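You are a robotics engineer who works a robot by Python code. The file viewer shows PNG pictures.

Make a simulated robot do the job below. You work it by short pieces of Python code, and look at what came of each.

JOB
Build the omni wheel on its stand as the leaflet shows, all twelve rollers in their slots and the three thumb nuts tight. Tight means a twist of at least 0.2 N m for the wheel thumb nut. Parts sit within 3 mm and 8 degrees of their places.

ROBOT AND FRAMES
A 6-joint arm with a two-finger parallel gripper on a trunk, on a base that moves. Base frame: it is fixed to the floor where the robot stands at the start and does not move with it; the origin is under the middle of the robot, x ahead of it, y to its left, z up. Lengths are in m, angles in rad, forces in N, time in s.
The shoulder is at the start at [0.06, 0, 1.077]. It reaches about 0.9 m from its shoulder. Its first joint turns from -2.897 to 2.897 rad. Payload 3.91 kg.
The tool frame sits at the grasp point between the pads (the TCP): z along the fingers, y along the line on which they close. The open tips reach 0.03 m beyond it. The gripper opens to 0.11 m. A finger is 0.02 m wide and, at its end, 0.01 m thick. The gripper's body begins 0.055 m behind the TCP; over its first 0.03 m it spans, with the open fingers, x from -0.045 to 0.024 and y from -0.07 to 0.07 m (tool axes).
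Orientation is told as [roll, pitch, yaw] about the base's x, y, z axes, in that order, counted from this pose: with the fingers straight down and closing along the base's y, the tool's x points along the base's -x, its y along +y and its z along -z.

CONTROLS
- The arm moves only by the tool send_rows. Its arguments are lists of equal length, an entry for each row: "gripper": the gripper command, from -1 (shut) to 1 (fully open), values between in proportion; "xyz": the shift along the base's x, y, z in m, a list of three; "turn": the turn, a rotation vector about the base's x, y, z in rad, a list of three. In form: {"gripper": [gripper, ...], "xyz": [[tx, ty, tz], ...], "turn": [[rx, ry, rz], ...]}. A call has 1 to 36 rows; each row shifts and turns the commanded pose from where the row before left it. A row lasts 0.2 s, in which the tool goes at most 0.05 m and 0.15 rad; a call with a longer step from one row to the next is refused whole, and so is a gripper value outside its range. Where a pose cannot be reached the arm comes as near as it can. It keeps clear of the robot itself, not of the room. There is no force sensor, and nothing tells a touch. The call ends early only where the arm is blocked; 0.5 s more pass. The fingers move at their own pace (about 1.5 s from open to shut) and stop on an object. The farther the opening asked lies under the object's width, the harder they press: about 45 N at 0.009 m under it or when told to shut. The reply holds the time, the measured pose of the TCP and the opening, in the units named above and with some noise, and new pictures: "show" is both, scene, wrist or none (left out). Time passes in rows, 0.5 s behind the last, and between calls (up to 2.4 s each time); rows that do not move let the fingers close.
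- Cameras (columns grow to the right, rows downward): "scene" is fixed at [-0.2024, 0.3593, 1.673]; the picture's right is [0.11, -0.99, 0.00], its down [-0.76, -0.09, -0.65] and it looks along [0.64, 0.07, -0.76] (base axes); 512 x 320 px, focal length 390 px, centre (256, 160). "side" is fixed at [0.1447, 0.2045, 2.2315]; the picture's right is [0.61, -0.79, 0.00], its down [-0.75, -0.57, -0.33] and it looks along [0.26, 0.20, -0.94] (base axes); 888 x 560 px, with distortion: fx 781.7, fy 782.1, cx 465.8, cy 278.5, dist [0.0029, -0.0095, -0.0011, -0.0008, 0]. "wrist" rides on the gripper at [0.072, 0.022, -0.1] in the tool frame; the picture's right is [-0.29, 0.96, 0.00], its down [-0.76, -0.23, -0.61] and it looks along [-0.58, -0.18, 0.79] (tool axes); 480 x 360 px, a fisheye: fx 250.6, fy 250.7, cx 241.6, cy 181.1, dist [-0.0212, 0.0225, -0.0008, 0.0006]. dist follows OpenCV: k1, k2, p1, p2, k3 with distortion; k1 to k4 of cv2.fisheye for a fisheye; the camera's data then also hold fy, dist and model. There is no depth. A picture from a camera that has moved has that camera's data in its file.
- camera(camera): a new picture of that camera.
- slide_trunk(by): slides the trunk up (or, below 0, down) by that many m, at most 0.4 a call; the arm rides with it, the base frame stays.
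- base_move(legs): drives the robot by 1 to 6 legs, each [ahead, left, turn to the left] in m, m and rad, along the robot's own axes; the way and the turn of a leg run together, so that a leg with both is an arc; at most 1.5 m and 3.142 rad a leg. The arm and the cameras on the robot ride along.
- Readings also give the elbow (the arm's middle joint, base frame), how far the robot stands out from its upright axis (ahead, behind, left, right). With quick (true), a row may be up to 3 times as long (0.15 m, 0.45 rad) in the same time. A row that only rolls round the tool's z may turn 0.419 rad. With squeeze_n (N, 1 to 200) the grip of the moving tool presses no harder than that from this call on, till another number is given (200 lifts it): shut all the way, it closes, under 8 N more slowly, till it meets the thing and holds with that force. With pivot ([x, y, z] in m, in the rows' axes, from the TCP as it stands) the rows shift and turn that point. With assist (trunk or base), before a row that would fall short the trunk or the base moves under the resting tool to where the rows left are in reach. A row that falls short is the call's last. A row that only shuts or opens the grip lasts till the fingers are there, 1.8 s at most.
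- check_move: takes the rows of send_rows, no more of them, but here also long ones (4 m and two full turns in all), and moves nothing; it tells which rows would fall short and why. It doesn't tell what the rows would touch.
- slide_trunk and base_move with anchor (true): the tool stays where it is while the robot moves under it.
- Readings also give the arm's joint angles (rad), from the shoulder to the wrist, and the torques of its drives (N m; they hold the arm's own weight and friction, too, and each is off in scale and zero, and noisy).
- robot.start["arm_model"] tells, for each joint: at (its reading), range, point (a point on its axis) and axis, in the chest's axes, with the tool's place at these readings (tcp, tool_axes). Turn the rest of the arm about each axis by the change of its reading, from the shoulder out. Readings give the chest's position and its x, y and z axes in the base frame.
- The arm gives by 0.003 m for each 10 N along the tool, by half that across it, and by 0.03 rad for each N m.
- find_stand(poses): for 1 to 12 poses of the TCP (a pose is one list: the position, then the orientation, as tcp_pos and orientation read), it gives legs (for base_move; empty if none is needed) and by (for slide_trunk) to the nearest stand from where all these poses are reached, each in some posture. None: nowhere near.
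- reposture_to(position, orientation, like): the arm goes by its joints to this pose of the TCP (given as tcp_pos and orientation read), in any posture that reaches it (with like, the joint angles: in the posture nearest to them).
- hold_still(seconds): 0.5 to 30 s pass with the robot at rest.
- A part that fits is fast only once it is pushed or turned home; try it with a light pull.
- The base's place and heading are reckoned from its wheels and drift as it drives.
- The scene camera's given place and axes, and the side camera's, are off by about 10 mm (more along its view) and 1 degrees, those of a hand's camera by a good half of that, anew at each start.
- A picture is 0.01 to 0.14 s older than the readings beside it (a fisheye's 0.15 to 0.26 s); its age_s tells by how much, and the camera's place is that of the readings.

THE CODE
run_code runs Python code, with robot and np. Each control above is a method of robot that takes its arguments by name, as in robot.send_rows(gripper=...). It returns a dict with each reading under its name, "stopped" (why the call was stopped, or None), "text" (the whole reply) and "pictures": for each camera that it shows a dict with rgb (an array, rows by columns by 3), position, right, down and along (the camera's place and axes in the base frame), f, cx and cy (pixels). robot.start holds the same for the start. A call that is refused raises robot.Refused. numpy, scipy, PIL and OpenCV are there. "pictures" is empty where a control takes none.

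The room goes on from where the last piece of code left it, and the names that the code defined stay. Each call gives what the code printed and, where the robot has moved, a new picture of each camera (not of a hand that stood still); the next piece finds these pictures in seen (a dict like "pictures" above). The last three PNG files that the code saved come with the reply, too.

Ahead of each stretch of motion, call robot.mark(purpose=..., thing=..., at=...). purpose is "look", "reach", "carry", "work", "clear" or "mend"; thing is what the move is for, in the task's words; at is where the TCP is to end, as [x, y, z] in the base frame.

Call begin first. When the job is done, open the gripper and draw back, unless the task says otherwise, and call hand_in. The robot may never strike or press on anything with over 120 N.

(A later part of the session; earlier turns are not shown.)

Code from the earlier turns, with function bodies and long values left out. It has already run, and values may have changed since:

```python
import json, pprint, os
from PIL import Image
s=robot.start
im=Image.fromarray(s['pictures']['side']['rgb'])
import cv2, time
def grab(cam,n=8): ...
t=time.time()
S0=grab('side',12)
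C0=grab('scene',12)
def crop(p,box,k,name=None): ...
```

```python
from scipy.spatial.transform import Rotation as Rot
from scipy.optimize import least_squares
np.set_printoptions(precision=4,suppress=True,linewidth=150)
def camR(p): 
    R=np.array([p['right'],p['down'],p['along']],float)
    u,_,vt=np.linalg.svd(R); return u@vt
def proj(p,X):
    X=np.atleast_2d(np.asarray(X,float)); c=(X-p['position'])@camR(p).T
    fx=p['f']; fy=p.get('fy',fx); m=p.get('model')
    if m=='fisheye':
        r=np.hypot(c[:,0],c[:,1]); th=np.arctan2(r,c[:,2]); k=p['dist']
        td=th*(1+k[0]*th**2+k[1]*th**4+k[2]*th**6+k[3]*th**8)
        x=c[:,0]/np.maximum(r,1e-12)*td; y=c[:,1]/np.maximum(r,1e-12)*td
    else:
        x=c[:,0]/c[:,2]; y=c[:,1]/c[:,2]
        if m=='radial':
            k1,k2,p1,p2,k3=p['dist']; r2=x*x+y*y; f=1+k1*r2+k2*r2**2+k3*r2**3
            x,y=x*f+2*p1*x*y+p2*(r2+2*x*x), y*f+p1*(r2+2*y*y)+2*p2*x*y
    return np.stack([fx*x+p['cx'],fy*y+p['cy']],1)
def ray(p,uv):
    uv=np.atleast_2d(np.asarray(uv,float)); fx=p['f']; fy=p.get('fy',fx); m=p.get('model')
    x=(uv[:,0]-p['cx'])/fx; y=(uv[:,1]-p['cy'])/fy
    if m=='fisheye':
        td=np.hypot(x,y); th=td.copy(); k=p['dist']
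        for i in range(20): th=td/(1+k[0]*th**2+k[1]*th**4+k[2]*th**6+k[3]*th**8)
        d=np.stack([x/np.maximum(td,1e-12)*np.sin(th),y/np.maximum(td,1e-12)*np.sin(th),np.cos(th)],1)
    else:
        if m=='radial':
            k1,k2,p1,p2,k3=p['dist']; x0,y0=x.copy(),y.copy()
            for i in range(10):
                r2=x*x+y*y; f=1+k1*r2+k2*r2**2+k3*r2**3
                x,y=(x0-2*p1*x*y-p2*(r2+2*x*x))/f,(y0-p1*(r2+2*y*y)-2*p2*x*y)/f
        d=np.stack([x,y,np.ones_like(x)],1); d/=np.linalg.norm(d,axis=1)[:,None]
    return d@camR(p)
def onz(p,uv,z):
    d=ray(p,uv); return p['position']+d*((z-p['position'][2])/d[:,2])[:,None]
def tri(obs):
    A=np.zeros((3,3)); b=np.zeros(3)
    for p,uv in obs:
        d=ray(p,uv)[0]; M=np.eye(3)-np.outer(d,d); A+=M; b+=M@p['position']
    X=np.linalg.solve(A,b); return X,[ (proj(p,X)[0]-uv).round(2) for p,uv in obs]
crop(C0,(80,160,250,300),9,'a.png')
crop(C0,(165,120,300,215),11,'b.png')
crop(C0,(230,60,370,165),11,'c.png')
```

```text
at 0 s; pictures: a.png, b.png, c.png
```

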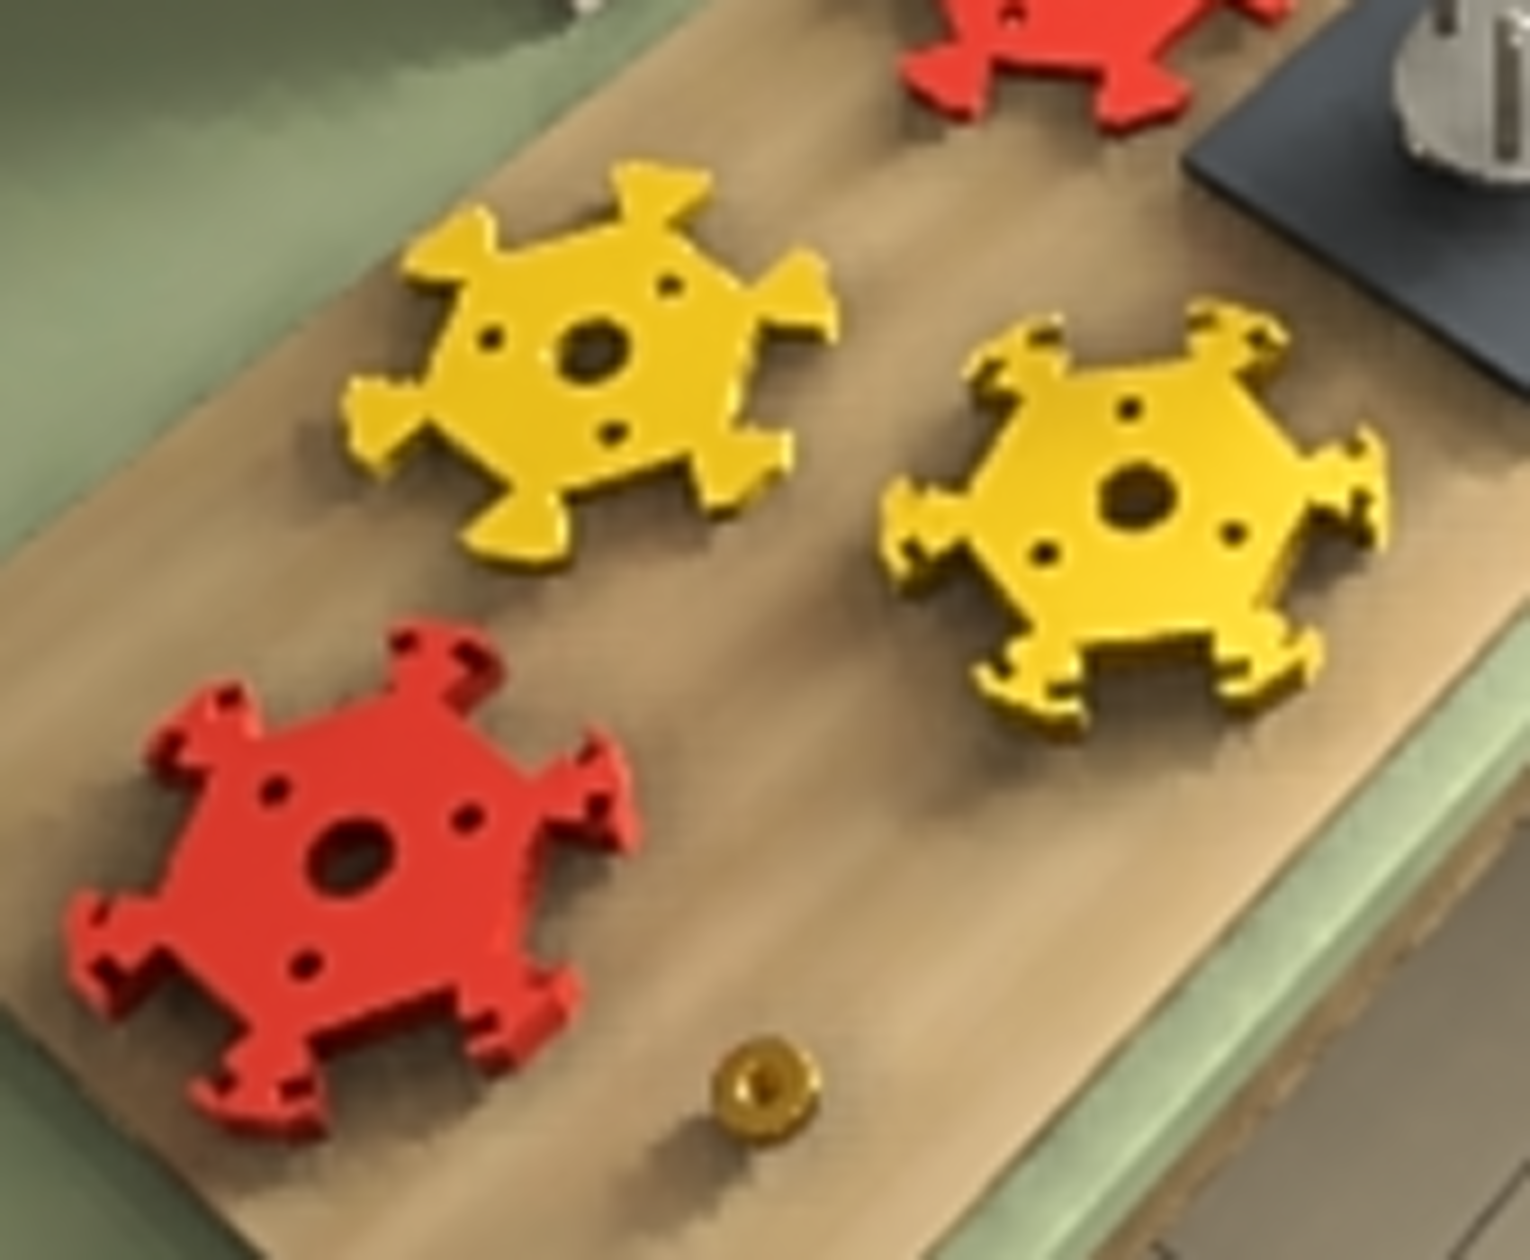

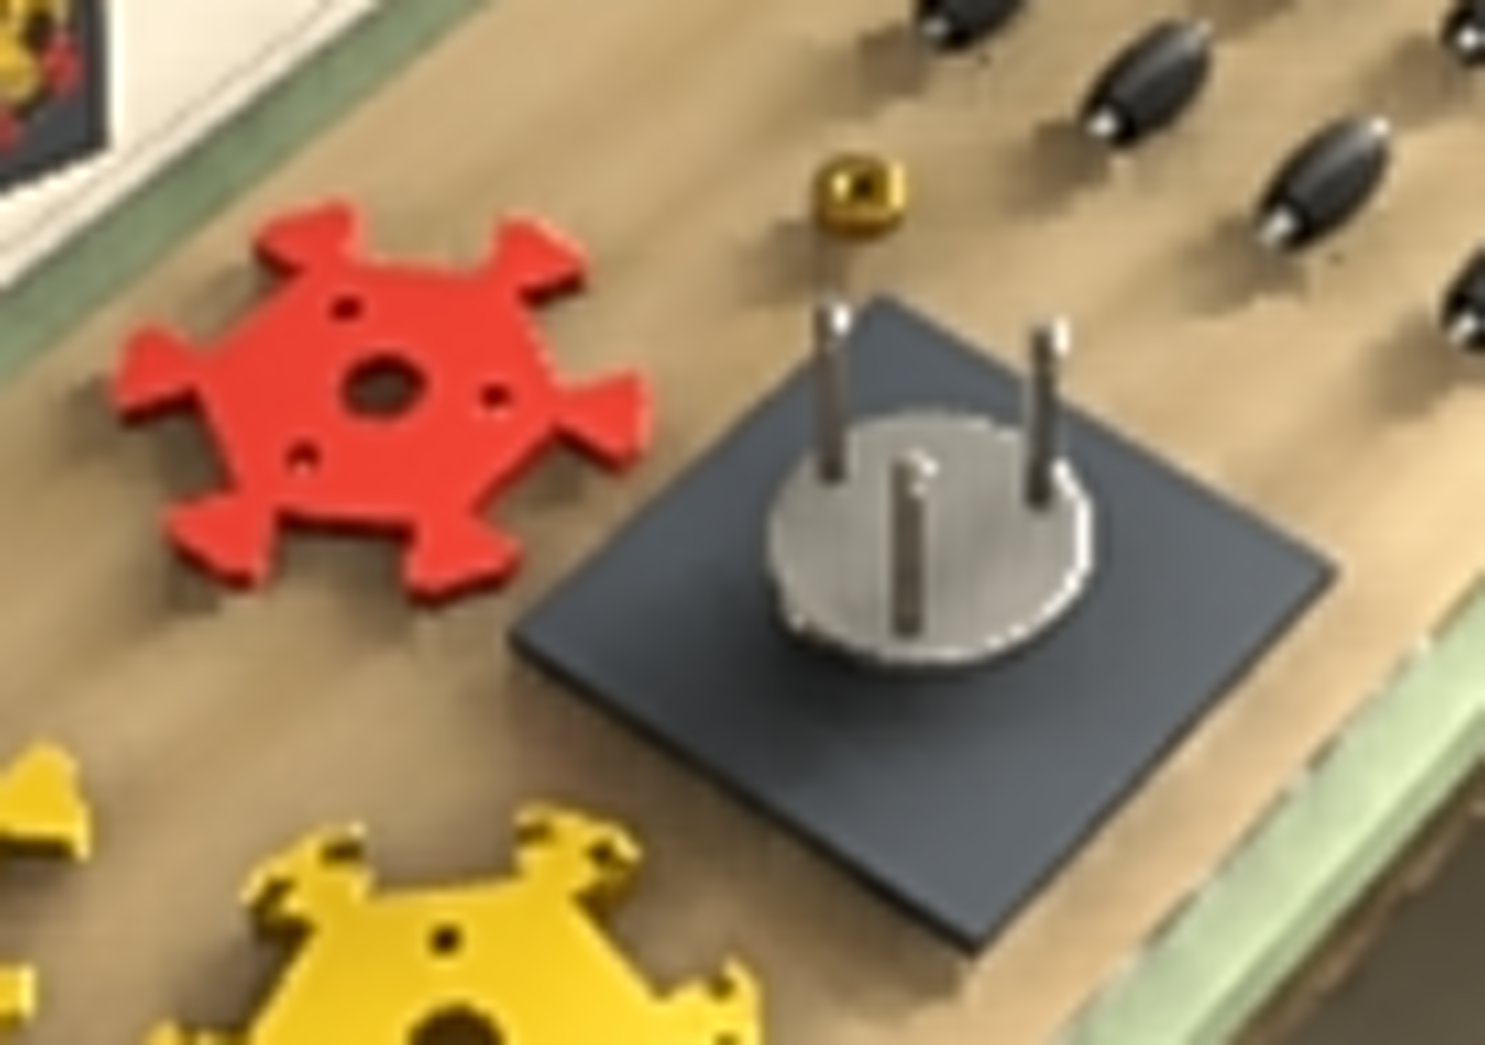

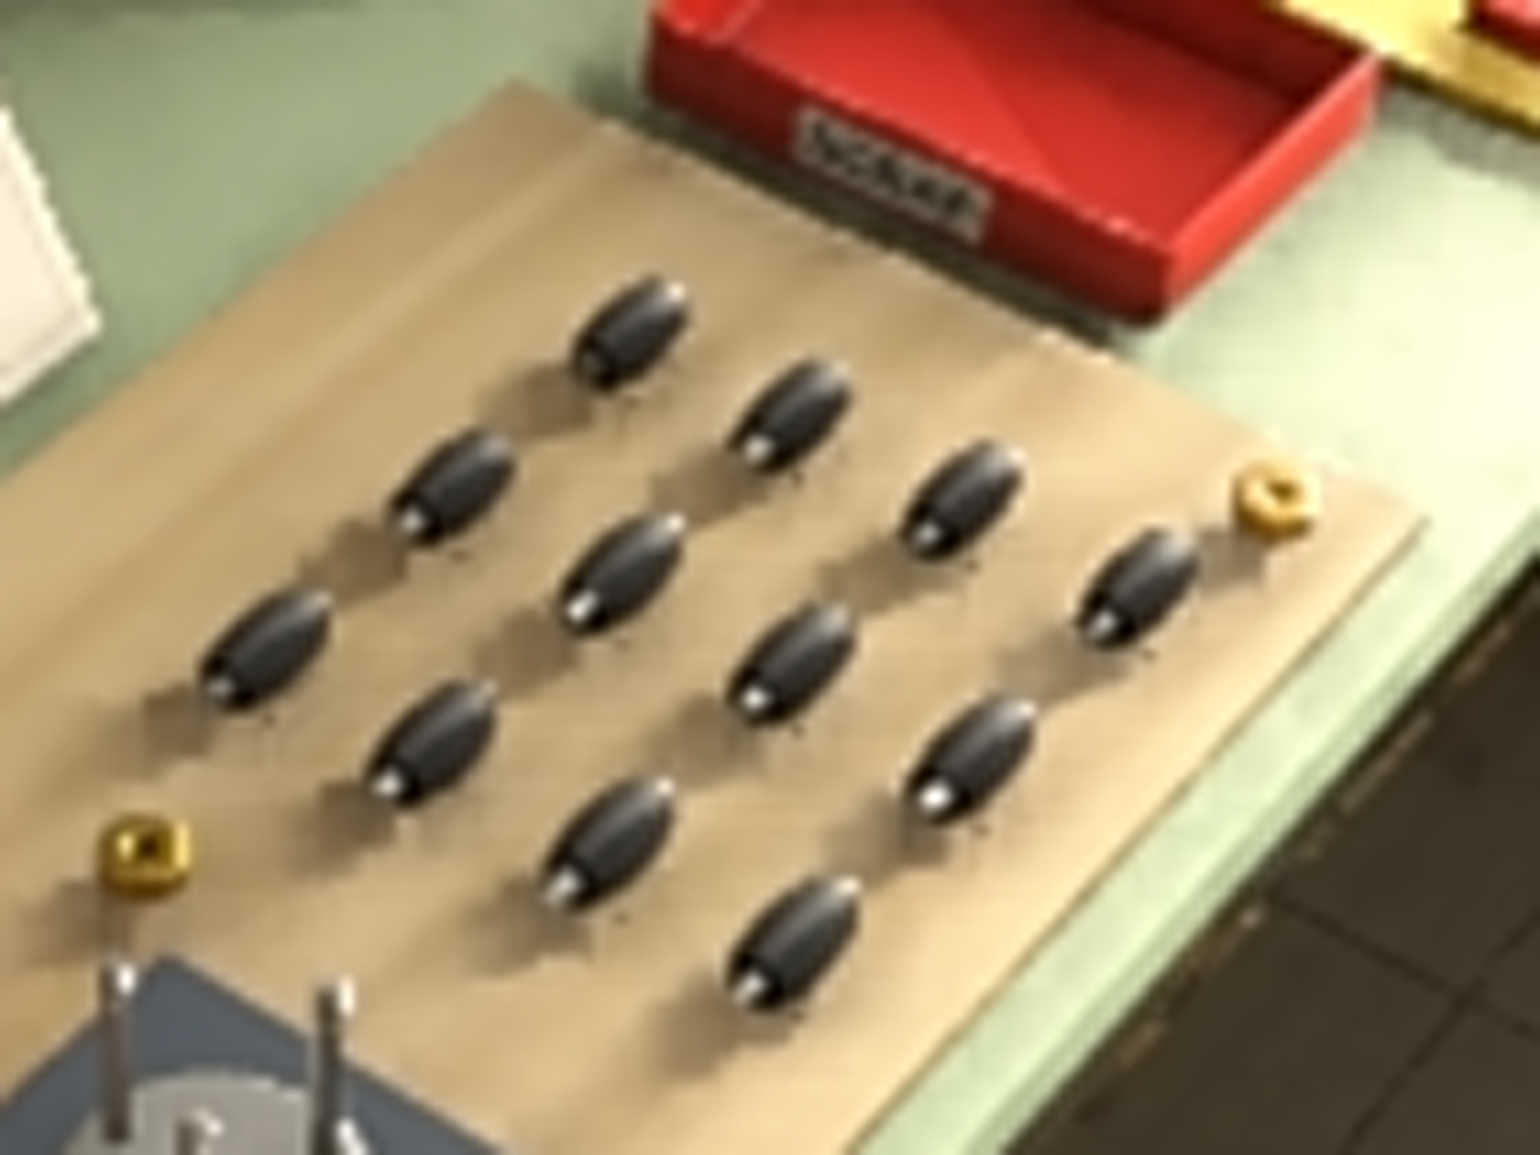

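```python
def U(box0,k): return lambda x,y: np.array([box0[0]+x/k-0.5, box0[1]+y/k-0.5])
sa=U((200,240),7); sb=U((370,210),7); sc=U((505,185),7)
ca=U((80,160),9); cb=U((165,120),11); cc=U((230,60),11)
M={
'RLc':(sa(363,790),ca(351,857)),'RL1':(sa(333,685),ca(275,790)),'RL2':(sa(474,810),ca(468,818)),'RL3':(sa(277,877),ca(306,965)),
'YCc':(sa(834,347),ca(593,350)),'YC1':(sa(753,279),ca(490,338)),'YC2':(sa(940,312),ca(670,286)),'YC3':(sa(806,453),ca(613,433)),
'YLc':(sa(1225,822),ca(1137,496)),'YL1':(sa(1275,718),ca(1130,408)),'YL2':(sa(1290,914),ca(1233,533)),'YL3':(sa(1108,833),ca(1045,553)),
'RCc':(sb(356,333),cb(383,385)),'RC1':(sb(373,231),cb(346,307)),'RC2':(sb(441,398),cb(494,395)),'RC3':(sb(252,371),cb(303,455)),
'S1t':(sb(632,605),cb(832,312)),'S2t':(sb(791,732),cb(1048,330)),'S3t':(sb(597,803),cb(912,465)),
'S1b':(sb(628,680),cb(831,476)),'S2b':(sb(783,803),cb(1038,498)),'S3b':(sb(592,870),cb(906,626)),
'B1':(sb(312,652),cb(508,632)),'B2':(sb(833,468),cb(886,292)),'B3':(sb(1031,976),cb(1338,570)),'B4':(sb(500,1162),cb(975,942)),
'N2':(sb(879,346),cb(862,186)),'N3':(sc(1285,688),cc(1280,490)),'N1':(np.array([190+329/3.5-.5,170+855/3.5-.5]),ca(766,1085)),
'r00':(sc(188,351),cc(265,650)),'r01':(sc(490,248),cc(453,487)),'r02':(sc(790,148),cc(630,333)),
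'r10':(sc(268,545),cc(432,743)),'r11':(sc(575,440),cc(621,572)),'r12':(sc(877,336),cc(790,416)),
'r20':(sc(352,744),cc(608,843)),'r21':(sc(662,635),cc(792,663)),'r22':(sc(968,528),cc(962,500)),
'r30':(sc(438,946),cc(793,942)),'r31':(sc(750,835),cc(970,758)),'r32':(sc(1060,727),cc(1138,588)),
'bd1':(np.array([190+1825/3.5-.5,170+438/3.5-.5]),cc(1428,518)),
'bd2':(np.array([190+9/3.5-.5,170+428/3.5-.5]),np.array([159/3-.5,737/3-.5])),
'lf1':(np.array([295+52/6-.5,10+460/6-.5]),np.array([256/3-.5,196/3-.5])),
'lf2':(np.array([295+1443/6-.5,10+55/6-.5]),np.array([603/3-.5,9/3-.5])),
'lf3':(np.array([295+1533/6-.5,10+910/6-.5]),np.array([718/3-.5,270/3-.5])),
'lf4':(np.array([295+328/6-.5,10+1288/6-.5]),np.array([434/3-.5,484/3-.5])),
}
P0={}
for k,(a,b) in M.items():
    X,e=tri([(S0,a),(C0,b)]); P0[k]=X; print(k,X,e)
```

```text
RLc [0.1843 0.7329 0.8219] [array([0.52, 0.32]), array([-0.48, -0.06])]
RL1 [0.2006 0.7589 0.8224] [array([0.32, 0.18]), array([-0.29, -0.03])]
RL2 [0.198  0.7052 0.8235] [array([0.56, 0.37]), array([-0.52, -0.08])]
RL3 [0.1533 0.7341 0.8228] [array([0.7 , 0.42]), array([-0.66, -0.08])]
YCc [0.3545 0.7197 0.813 ] [array([-0.01, -0.  ]), array([0.01, 0.  ])]
YC1 [0.3561 0.7514 0.8117] [array([-0.25, -0.16]), array([0.22, 0.04])]
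YC2 [0.3798 0.7034 0.8129] [array([-0.06, -0.04]), array([0.05, 0.01])]
YC3 [0.327  0.7056 0.8127] [array([0.09, 0.06]), array([-0.08, -0.01])]
YLc [0.3154 0.5469 0.8251] [array([0.01, 0.01]), array([-0.01, -0.  ])]
YL1 [0.3455 0.5549 0.8236] [array([-0.05, -0.04]), array([0.05, 0.01])]
YL2 [0.3068 0.5178 0.8246] [array([-0., -0.]), array([0., 0.])]
YL3 [0.2945 0.5692 0.8246] [array([0.14, 0.12]), array([-0.13, -0.03])]
RCc [0.5248 0.6079 0.8112] [array([-0.55, -0.45]), array([0.46, 0.12])]
RC1 [0.5518 0.6236 0.8104] [array([-0.64, -0.52]), array([0.53, 0.13])]
RC2 [0.5238 0.5773 0.812 ] [array([-0.66, -0.56]), array([0.56, 0.15])]
RC3 [0.4984 0.6237 0.8112] [array([-0.55, -0.44]), array([0.47, 0.11])]
S1t [0.4857 0.4795 0.8995] [array([-0.27, -0.26]), array([0.24, 0.07])]
S2t [0.4825 0.4263 0.9032] [array([-0.34, -0.34]), array([0.31, 0.1 ])]
S3t [0.4381 0.4539 0.9016] [array([-0.22, -0.22]), array([0.21, 0.06])]
S1b [0.484  0.4808 0.8389] [array([-0.54, -0.51]), array([0.48, 0.14])]
S2b [0.4817 0.4275 0.84  ] [array([-0.63, -0.65]), array([0.57, 0.18])]
S3b [0.436  0.4556 0.8421] [array([-0.45, -0.46]), array([0.42, 0.13])]
B1 [0.444  0.5585 0.8145] [array([-0.5 , -0.43]), array([0.44, 0.12])]
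B2 [0.5739 0.479  0.8101] [array([-0.59, -0.56]), array([0.5 , 0.15])]
B3 [0.4909 0.3507 0.8103] [array([-0.6 , -0.68]), array([0.57, 0.19])]
B4 [0.3641 0.4306 0.8151] [array([-0.27, -0.29]), array([0.27, 0.09])]
N2 [0.6094 0.4901 0.8135] [array([-0.69, -0.65]), array([0.58, 0.17])]
N3 [0.7994 0.169  0.8072] [array([-1.72, -2.02]), array([1.47, 0.47])]
N1 [0.1354 0.6083 0.823 ] [array([0.91, 0.73]), array([-0.92, -0.2 ])]
r00 [0.6958 0.4662 0.8081] [array([-1.14, -1.08]), array([0.93, 0.28])]
r01 [0.7747 0.4177 0.8059] [array([-1.38, -1.35]), array([1.1 , 0.33])]
r02 [0.8529 0.3682 0.8053] [array([-1.67, -1.67]), array([1.31, 0.4 ])]
r10 [0.6615 0.4143 0.8099] [array([-1.18, -1.19]), array([1.  , 0.31])]
r11 [0.7399 0.365  0.8085] [array([-1.35, -1.39]), array([1.12, 0.35])]
r12 [0.8199 0.3167 0.8045] [array([-1.77, -1.85]), array([1.43, 0.44])]
r20 [0.6283 0.3621 0.8095] [array([-1.15, -1.23]), array([1.  , 0.32])]
r21 [0.7069 0.3132 0.8086] [array([-1.4 , -1.52]), array([1.2 , 0.38])]
r22 [0.7865 0.2641 0.8052] [array([-1.64, -1.81]), array([1.37, 0.43])]
r30 [0.5947 0.3099 0.8117] [array([-1.05, -1.2 ]), array([0.96, 0.32])]
r31 [0.6735 0.2615 0.8088] [array([-1.41, -1.62]), array([1.25, 0.41])]
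r32 [0.7525 0.212  0.806 ] [array([-1.68, -1.95]), array([1.45, 0.47])]
bd1 [0.815 0.12  0.787] [array([-1.7 , -2.06]), array([1.47, 0.48])]
bd2 [0.2044 0.9181 0.7918] [array([0.21, 0.09]), array([-0.19, -0.01])]
lf1 [0.5824 0.8945 1.0621] [array([-0.02, -0.01]), array([0.02, 0.  ])]
lf2 [0.9477 0.6639 1.053 ] [array([-1.35, -1.05]), array([0.95, 0.29])]
lf3 [0.8629 0.5375 0.7828] [array([-1.46, -1.29]), array([1.1 , 0.31])]
lf4 [0.4984 0.7704 0.7918] [array([-0.57, -0.38]), array([0.47, 0.09])]
at 0 s; pictures: none, as the robot has not moved
```

```python
rs=[robot.camera(camera='wrist') for i in range(6)]
print({k:v for k,v in rs[0].items() if k!='pictures'})
for r in rs:
    p=r['pictures']['wrist']; print(p['position'],p['right'],p['along'],p['age_s'])
print(open('now.json').read()[:1500]); print(os.listdir('pics')[:10])
print([m for m in dir(robot) if not m.startswith('_')])
eu=P0['r02']-P0['r00']+P0['r32']-P0['r30']; eu[2]=0; eu/=np.linalg.norm(eu); ev=np.array([-eu[1],eu[0],0]); print(eu,ev,np.degrees(np.arctan2(ev[1],ev[0])))
for k in ['RLc','YCc','YLc','RCc','S1t','S2t','S3t','N1','N2','N3','r00','r02','r30','r32','bd1','bd2','lf1','lf4']: print(k,round(P0[k]@eu,3),round(P0[k]@ev,3))
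for uv in [(200,492),(888,252),(540,377)]:
    X=onz(S0,uv,0.785)[0]; print('edge',X,X@eu,X@ev)
for uv in [(302,497),(290,497)]:
    X=onz(S0,uv,0.0)[0]; print('leg',X,X@eu,X@ev)
W0=grab('wrist',6)
crop(W0,(0,0,480,360),3,'a.png')
```

```text
{'stopped': None, 'text': 'taken', 'taken': ''}
[0.3963 0.0074 1.2106] [0.2891 0.9573 0.0004] [ 0.5808 -0.175  -0.795 ] 0.24
[0.3963 0.0074 1.2106] [0.2891 0.9573 0.0004] [ 0.5808 -0.175  -0.795 ] 0.24
[0.3963 0.0074 1.2106] [0.2891 0.9573 0.0004] [ 0.5808 -0.175  -0.795 ] 0.24
[0.3963 0.0074 1.2106] [0.2891 0.9573 0.0004] [ 0.5808 -0.175  -0.795 ] 0.24
[0.3963 0.0074 1.2106] [0.2891 0.9573 0.0004] [ 0.5808 -0.175  -0.795 ] 0.24
[0.3963 0.0074 1.2106] [0.2891 0.9573 0.0004] [ 0.5808 -0.175  -0.795 ] 0.24
{"scene": "pics/001_scene", "wrist": "pics/001_wrist", "side": "pics/001_side"}
['001_scene.png', '015_scene.json', '020_scene.png', '012_side.png', '002_side.png', '029_wrist.png', '022_scene.json', '011_side.png', '010_side.png', '019_scene.json']
['Refused', 'start']
[ 0.8492 -0.5281  0.    ] [0.5281 0.8492 0.    ] 58.12282184283813
RLc -0.231 0.72
YCc -0.079 0.798
YLc -0.021 0.631
RCc 0.125 0.793
S1t 0.159 0.664
S2t 0.185 0.617
S3t 0.132 0.617
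N1 -0.206 0.588
N2 0.259 0.738
N3 0.59 0.566
r00 0.345 0.763
r02 0.53 0.763
r30 0.341 0.577
r32 0.527 0.577
bd1 0.629 0.532
bd2 -0.311 0.888
lf1 0.022 1.067
lf4 0.016 0.917
edge [-0.0602  0.6464  0.785 ] -0.39245522686149337 0.5171344788625759
edge [ 1.1046 -0.1183  0.785 ] 1.000450007577294 0.48289680895518805
edge [0.4794 0.2849 0.785 ] 0.25667020712548516 0.4951523855389718
leg [-0.0104  0.6539  0.    ] -0.35415205440855896 0.5497904432460988
leg [-0.0305  0.6801  0.    ] -0.38505908704931785 0.5614780579674793
at 0 s; pictures: a.png
```

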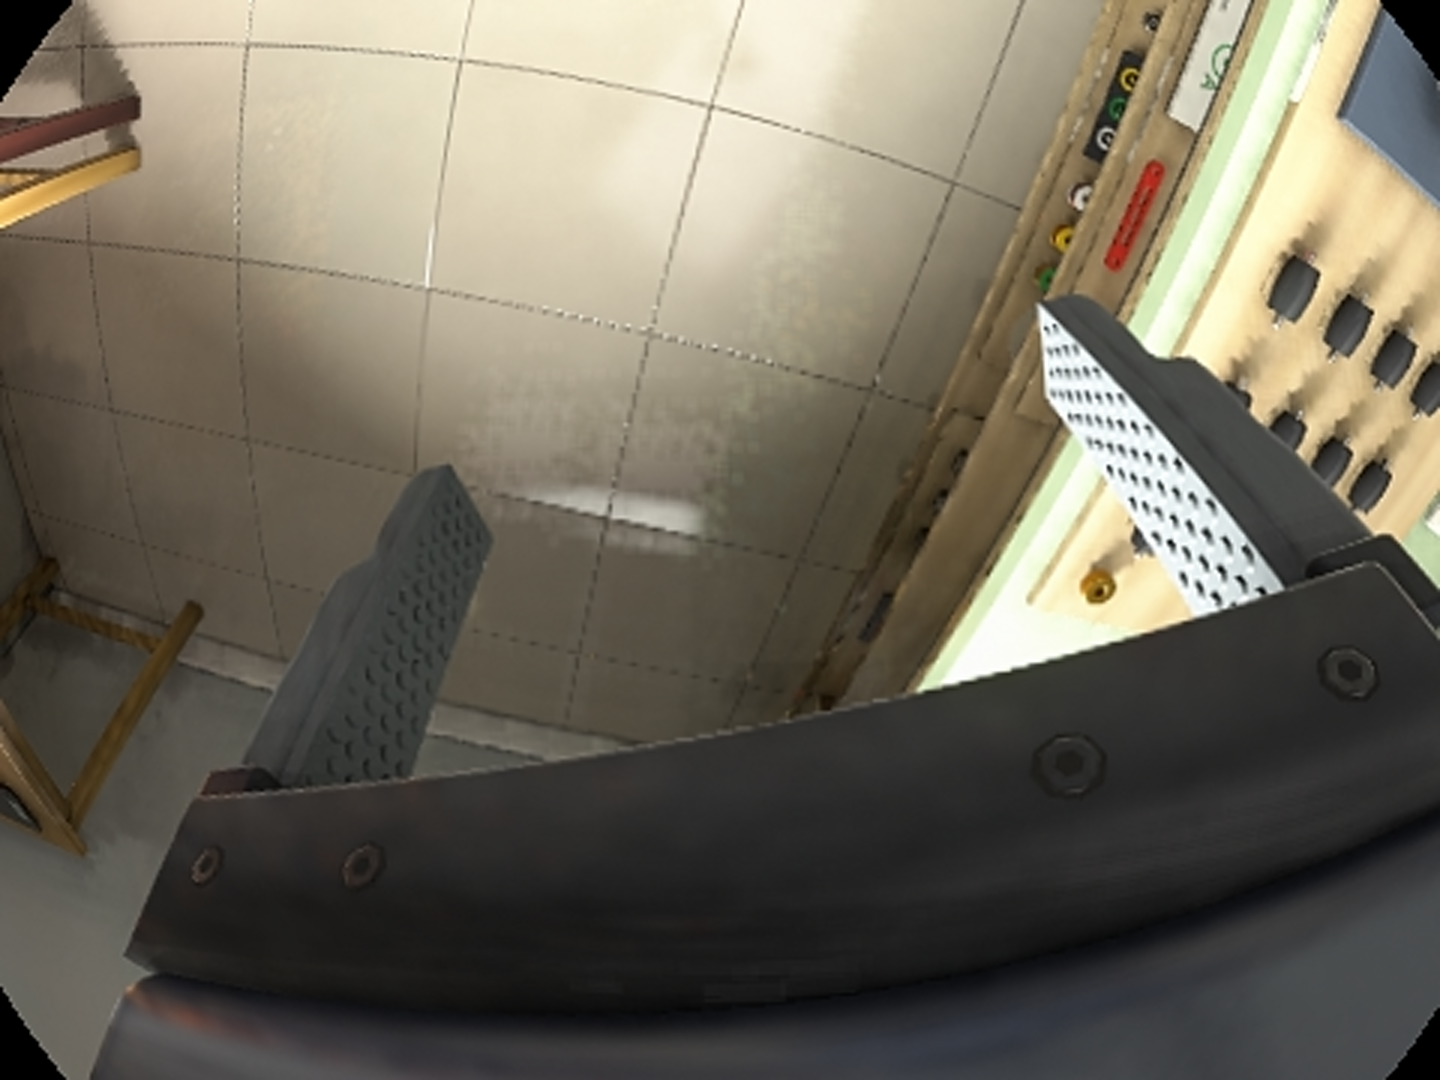

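```python
src=np.float32([M['lf1'][0],M['lf2'][0],M['lf3'][0],M['lf4'][0]]); dst=np.float32([[0,0],[1800,0],[1800,1290],[0,1290]])
H=cv2.getPerspectiveTransform(src,dst)
im=cv2.warpPerspective(S0['rgb'],H,(1800,1290),flags=cv2.INTER_LANCZOS4)
Image.fromarray(np.clip(im,0,255).astype(np.uint8)).save('a.png')
poses=[list(P0[k]+[0,0,0.03])+[0,0,1.0] for k in ['RLc','YCc','r02','N3','N1','S1t']]
print(robot.find_stand(poses=[[float(x) for x in p] for p in poses]))
```

```text
{'stopped': None, 'text': 'legs: [[0.3, 0.225, 0.0], [0.0, 0.0, 0.524]]\nby: -0.2', 'legs': [[0.3, 0.225, 0.0], [0.0, 0.0, 0.524]], 'by': -0.2, 'pictures': {}}
at 0 s; pictures: scene, wrist, side, a.png
```

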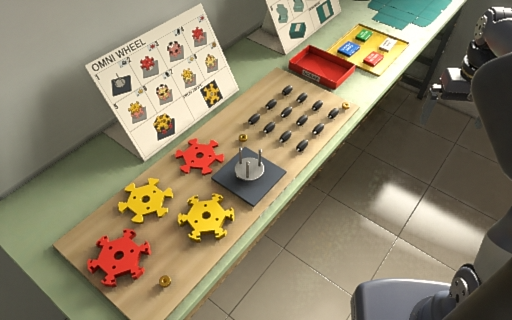

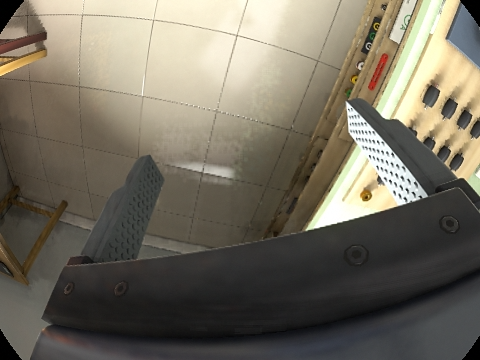

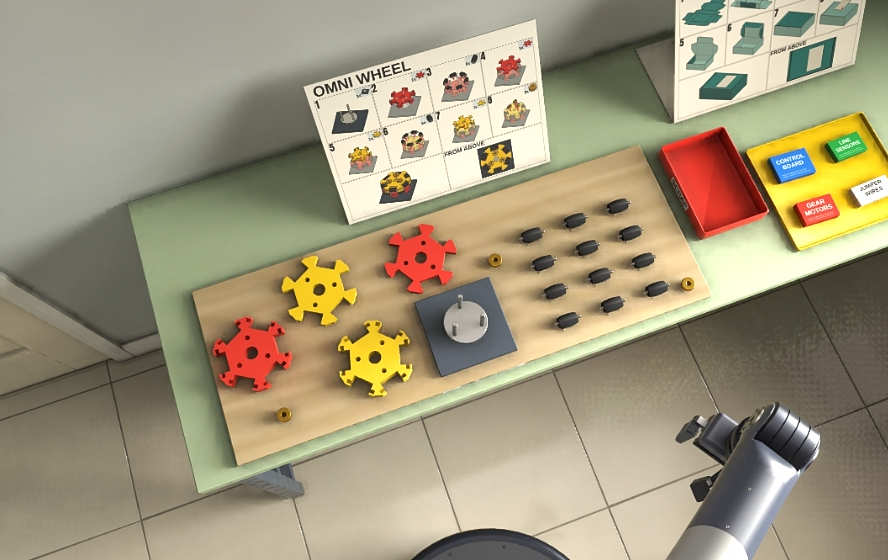

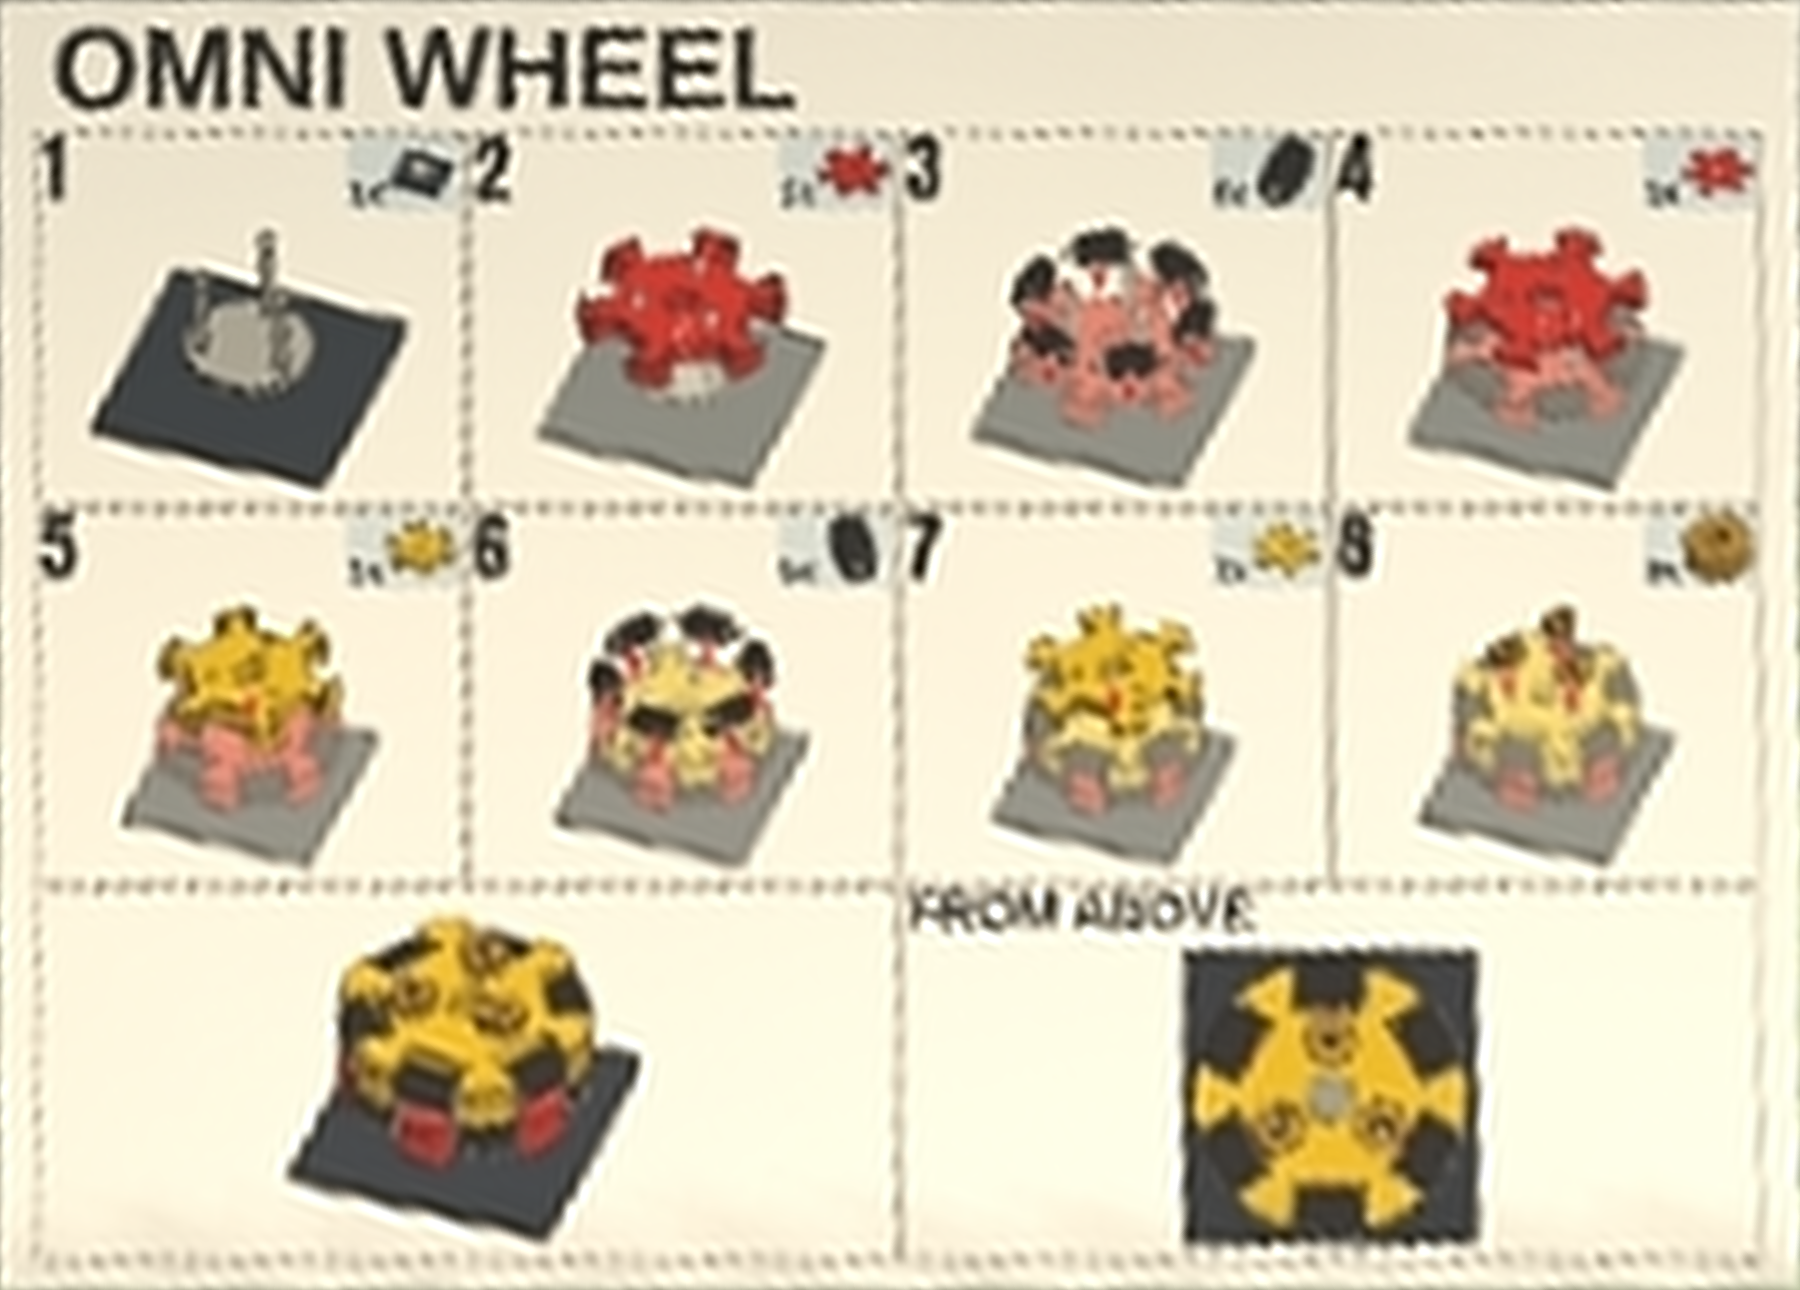

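```python
for d in [0.62,0.66,0.68,0.70]:
    r=robot.check_move(gripper=[1,1],xyz=[[0.06+d-0.4681,0,-0.2],[0,0,0.83-1.1122+0.2]],turn=[[0,0,0],[0,0,0]]); print(d,r['text'])
for d in [0.36,0.30]:
    r=robot.check_move(gripper=[1,1],xyz=[[0.06+d-0.4681,0,-0.2],[0,0,0.83-1.1122+0.2]],turn=[[0,0,0],[0,0,0]]); print(d,r['text'])
```

```text
0.62 every row is in reach
0.66 every row is in reach
0.68 every row is in reach
0.7 every row is in reach
0.36 every row is in reach
0.3 every row is in reach
at 0 s; pictures: scene, wrist, side
```

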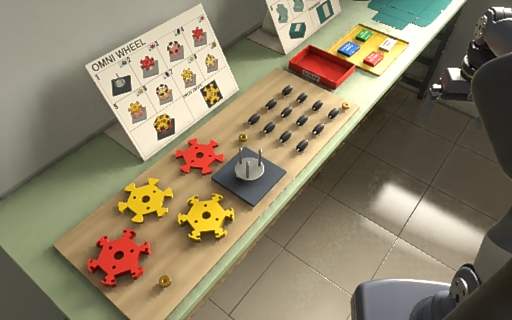

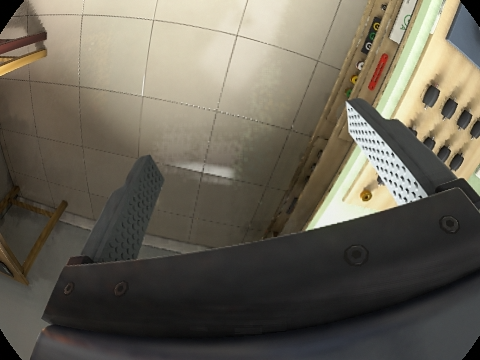

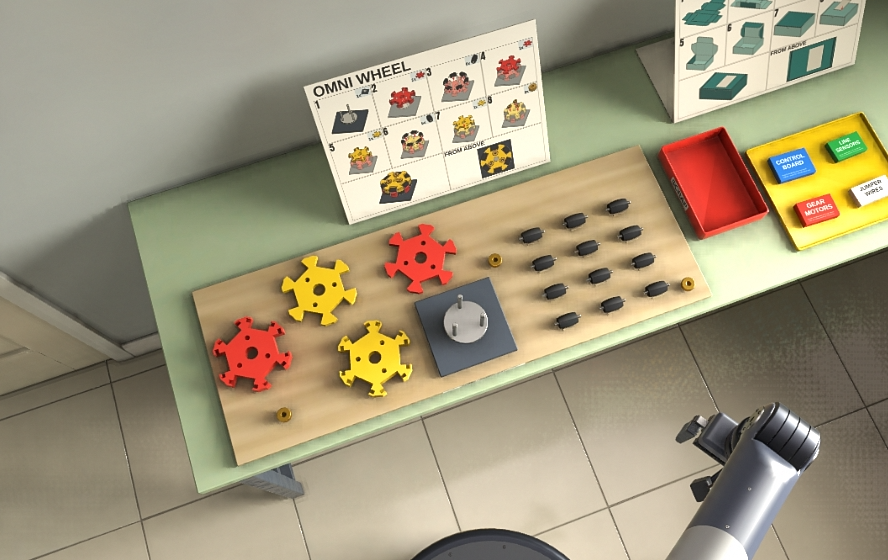

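```python
th=1.0; tgt=0.16*eu+0.172*ev
V=np.array([[np.sin(th)/th,-(1-np.cos(th))/th],[(1-np.cos(th))/th,np.sin(th)/th]])
a,l=np.linalg.solve(V,tgt[:2]); print(tgt,a,l)
robot.mark(purpose='reach',thing='red slotted wheel plate (drive up to the bench)',at=[float(tgt[0]+0.468*np.cos(th)),float(tgt[1]+0.468*np.sin(th)),1.112])
r=robot.base_move(legs=[[float(a),float(l),th]]); print(r['text'])
```

```text
[0.2267 0.0616 0.    ] 0.2382695935718308 -0.057005746805122756
time_s: 2.9
tcp_pos: [0.4843, 0.4537, 1.1117]
orientation: [-0.001, 0.002, 1.019]
grip_width: 0.1099
joint angles: [0.038, 0.33, 0.0, 1.497, -0.002, 1.316, -0.038]
joint torques: [0.27, -10.46, -0.09, -7.28, -0.19, -0.12, 0.1]
elbow: [0.309, 0.1903, 1.4308]
trunk travel left (down, up): [-0.517, 0.073]
robot x, y, heading: [0.2262, 0.0647, 1.021]
stands out: [0.513, 0.296, 0.296, 0.296]
chest position: [0.2265, 0.0654, 1.078]
chest axes: [[0.5249, 0.8512, -0.0009], [-0.8512, 0.5249, -0.0005], [0.0001, 0.001, 1.0]]
at 3 s; pictures: scene, wrist, side
```

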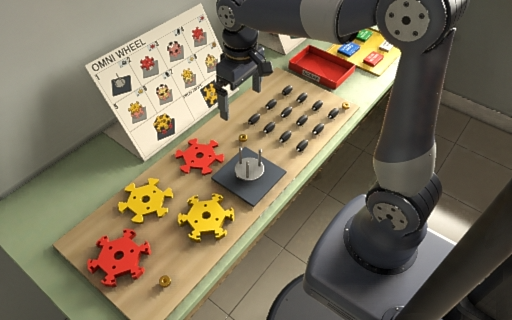

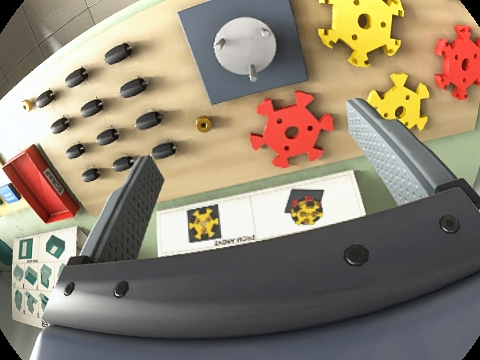

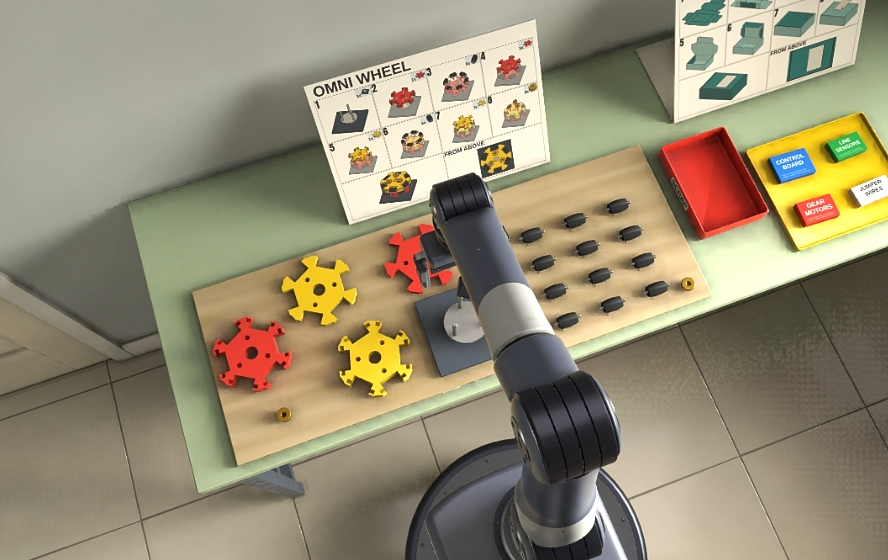

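```python
print(r['pictures'].keys()); last=r
R0=np.diag([-1.,1,-1])
def oriR(o): return Rot.from_euler('xyz',o).as_matrix()@R0
VIEWS={}
def snap(name,n=4,fixed=True):
    v={'w':grab('wrist',n),'read':{k:last[k] for k in last if k not in('pictures','text')},'cmd':(None if 'CMD' not in globals() else (CMD['p'].copy(),CMD['R'].copy()))}
    if fixed: v['s']=grab('side',2); v['c']=grab('scene',2)
    for k in 'wsc':
        if k in v: v[k].pop('all'); v[k].pop('r')
    VIEWS[name]=v; return v
v=snap('v1')
w=v['w']; print(w['position'],w['right'],w['down'],w['along'])
print(seen['wrist']['position'],seen['wrist']['along'])
Rt=oriR(last['orientation']); print(Rt.T@(w['position']-last['tcp_pos']), camR(w)@Rt)
Rt=oriR(s['orientation']); print(Rt.T@(W0['position']-s['tcp_pos']), camR(W0)@Rt)
crop(w,(0,0,240,200),7,'a.png'); crop(w,(170,0,350,180),8,'b.png'); crop(w,(300,0,480,180),8,'c.png')
```

```text
dict_keys(['scene'])
[0.4292 0.4056 1.2105] [-0.6616  0.7499 -0.0028] [0.5944 0.5266 0.6078] [ 0.4572  0.4004 -0.7941]
[0.4292 0.4056 1.2105] [ 0.4572  0.4004 -0.7941]
[ 0.07    0.0216 -0.0987] [[-0.2918  0.9565  0.0012]
 [-0.7588 -0.2307 -0.6091]
 [-0.5823 -0.1787  0.7931]]
[ 0.0717  0.0227 -0.0985] [[-0.2881  0.9576 -0.0002]
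 [-0.7618 -0.2293 -0.6059]
 [-0.5802 -0.1745  0.7956]]
at 3 s; pictures: a.png, b.png, c.png
```

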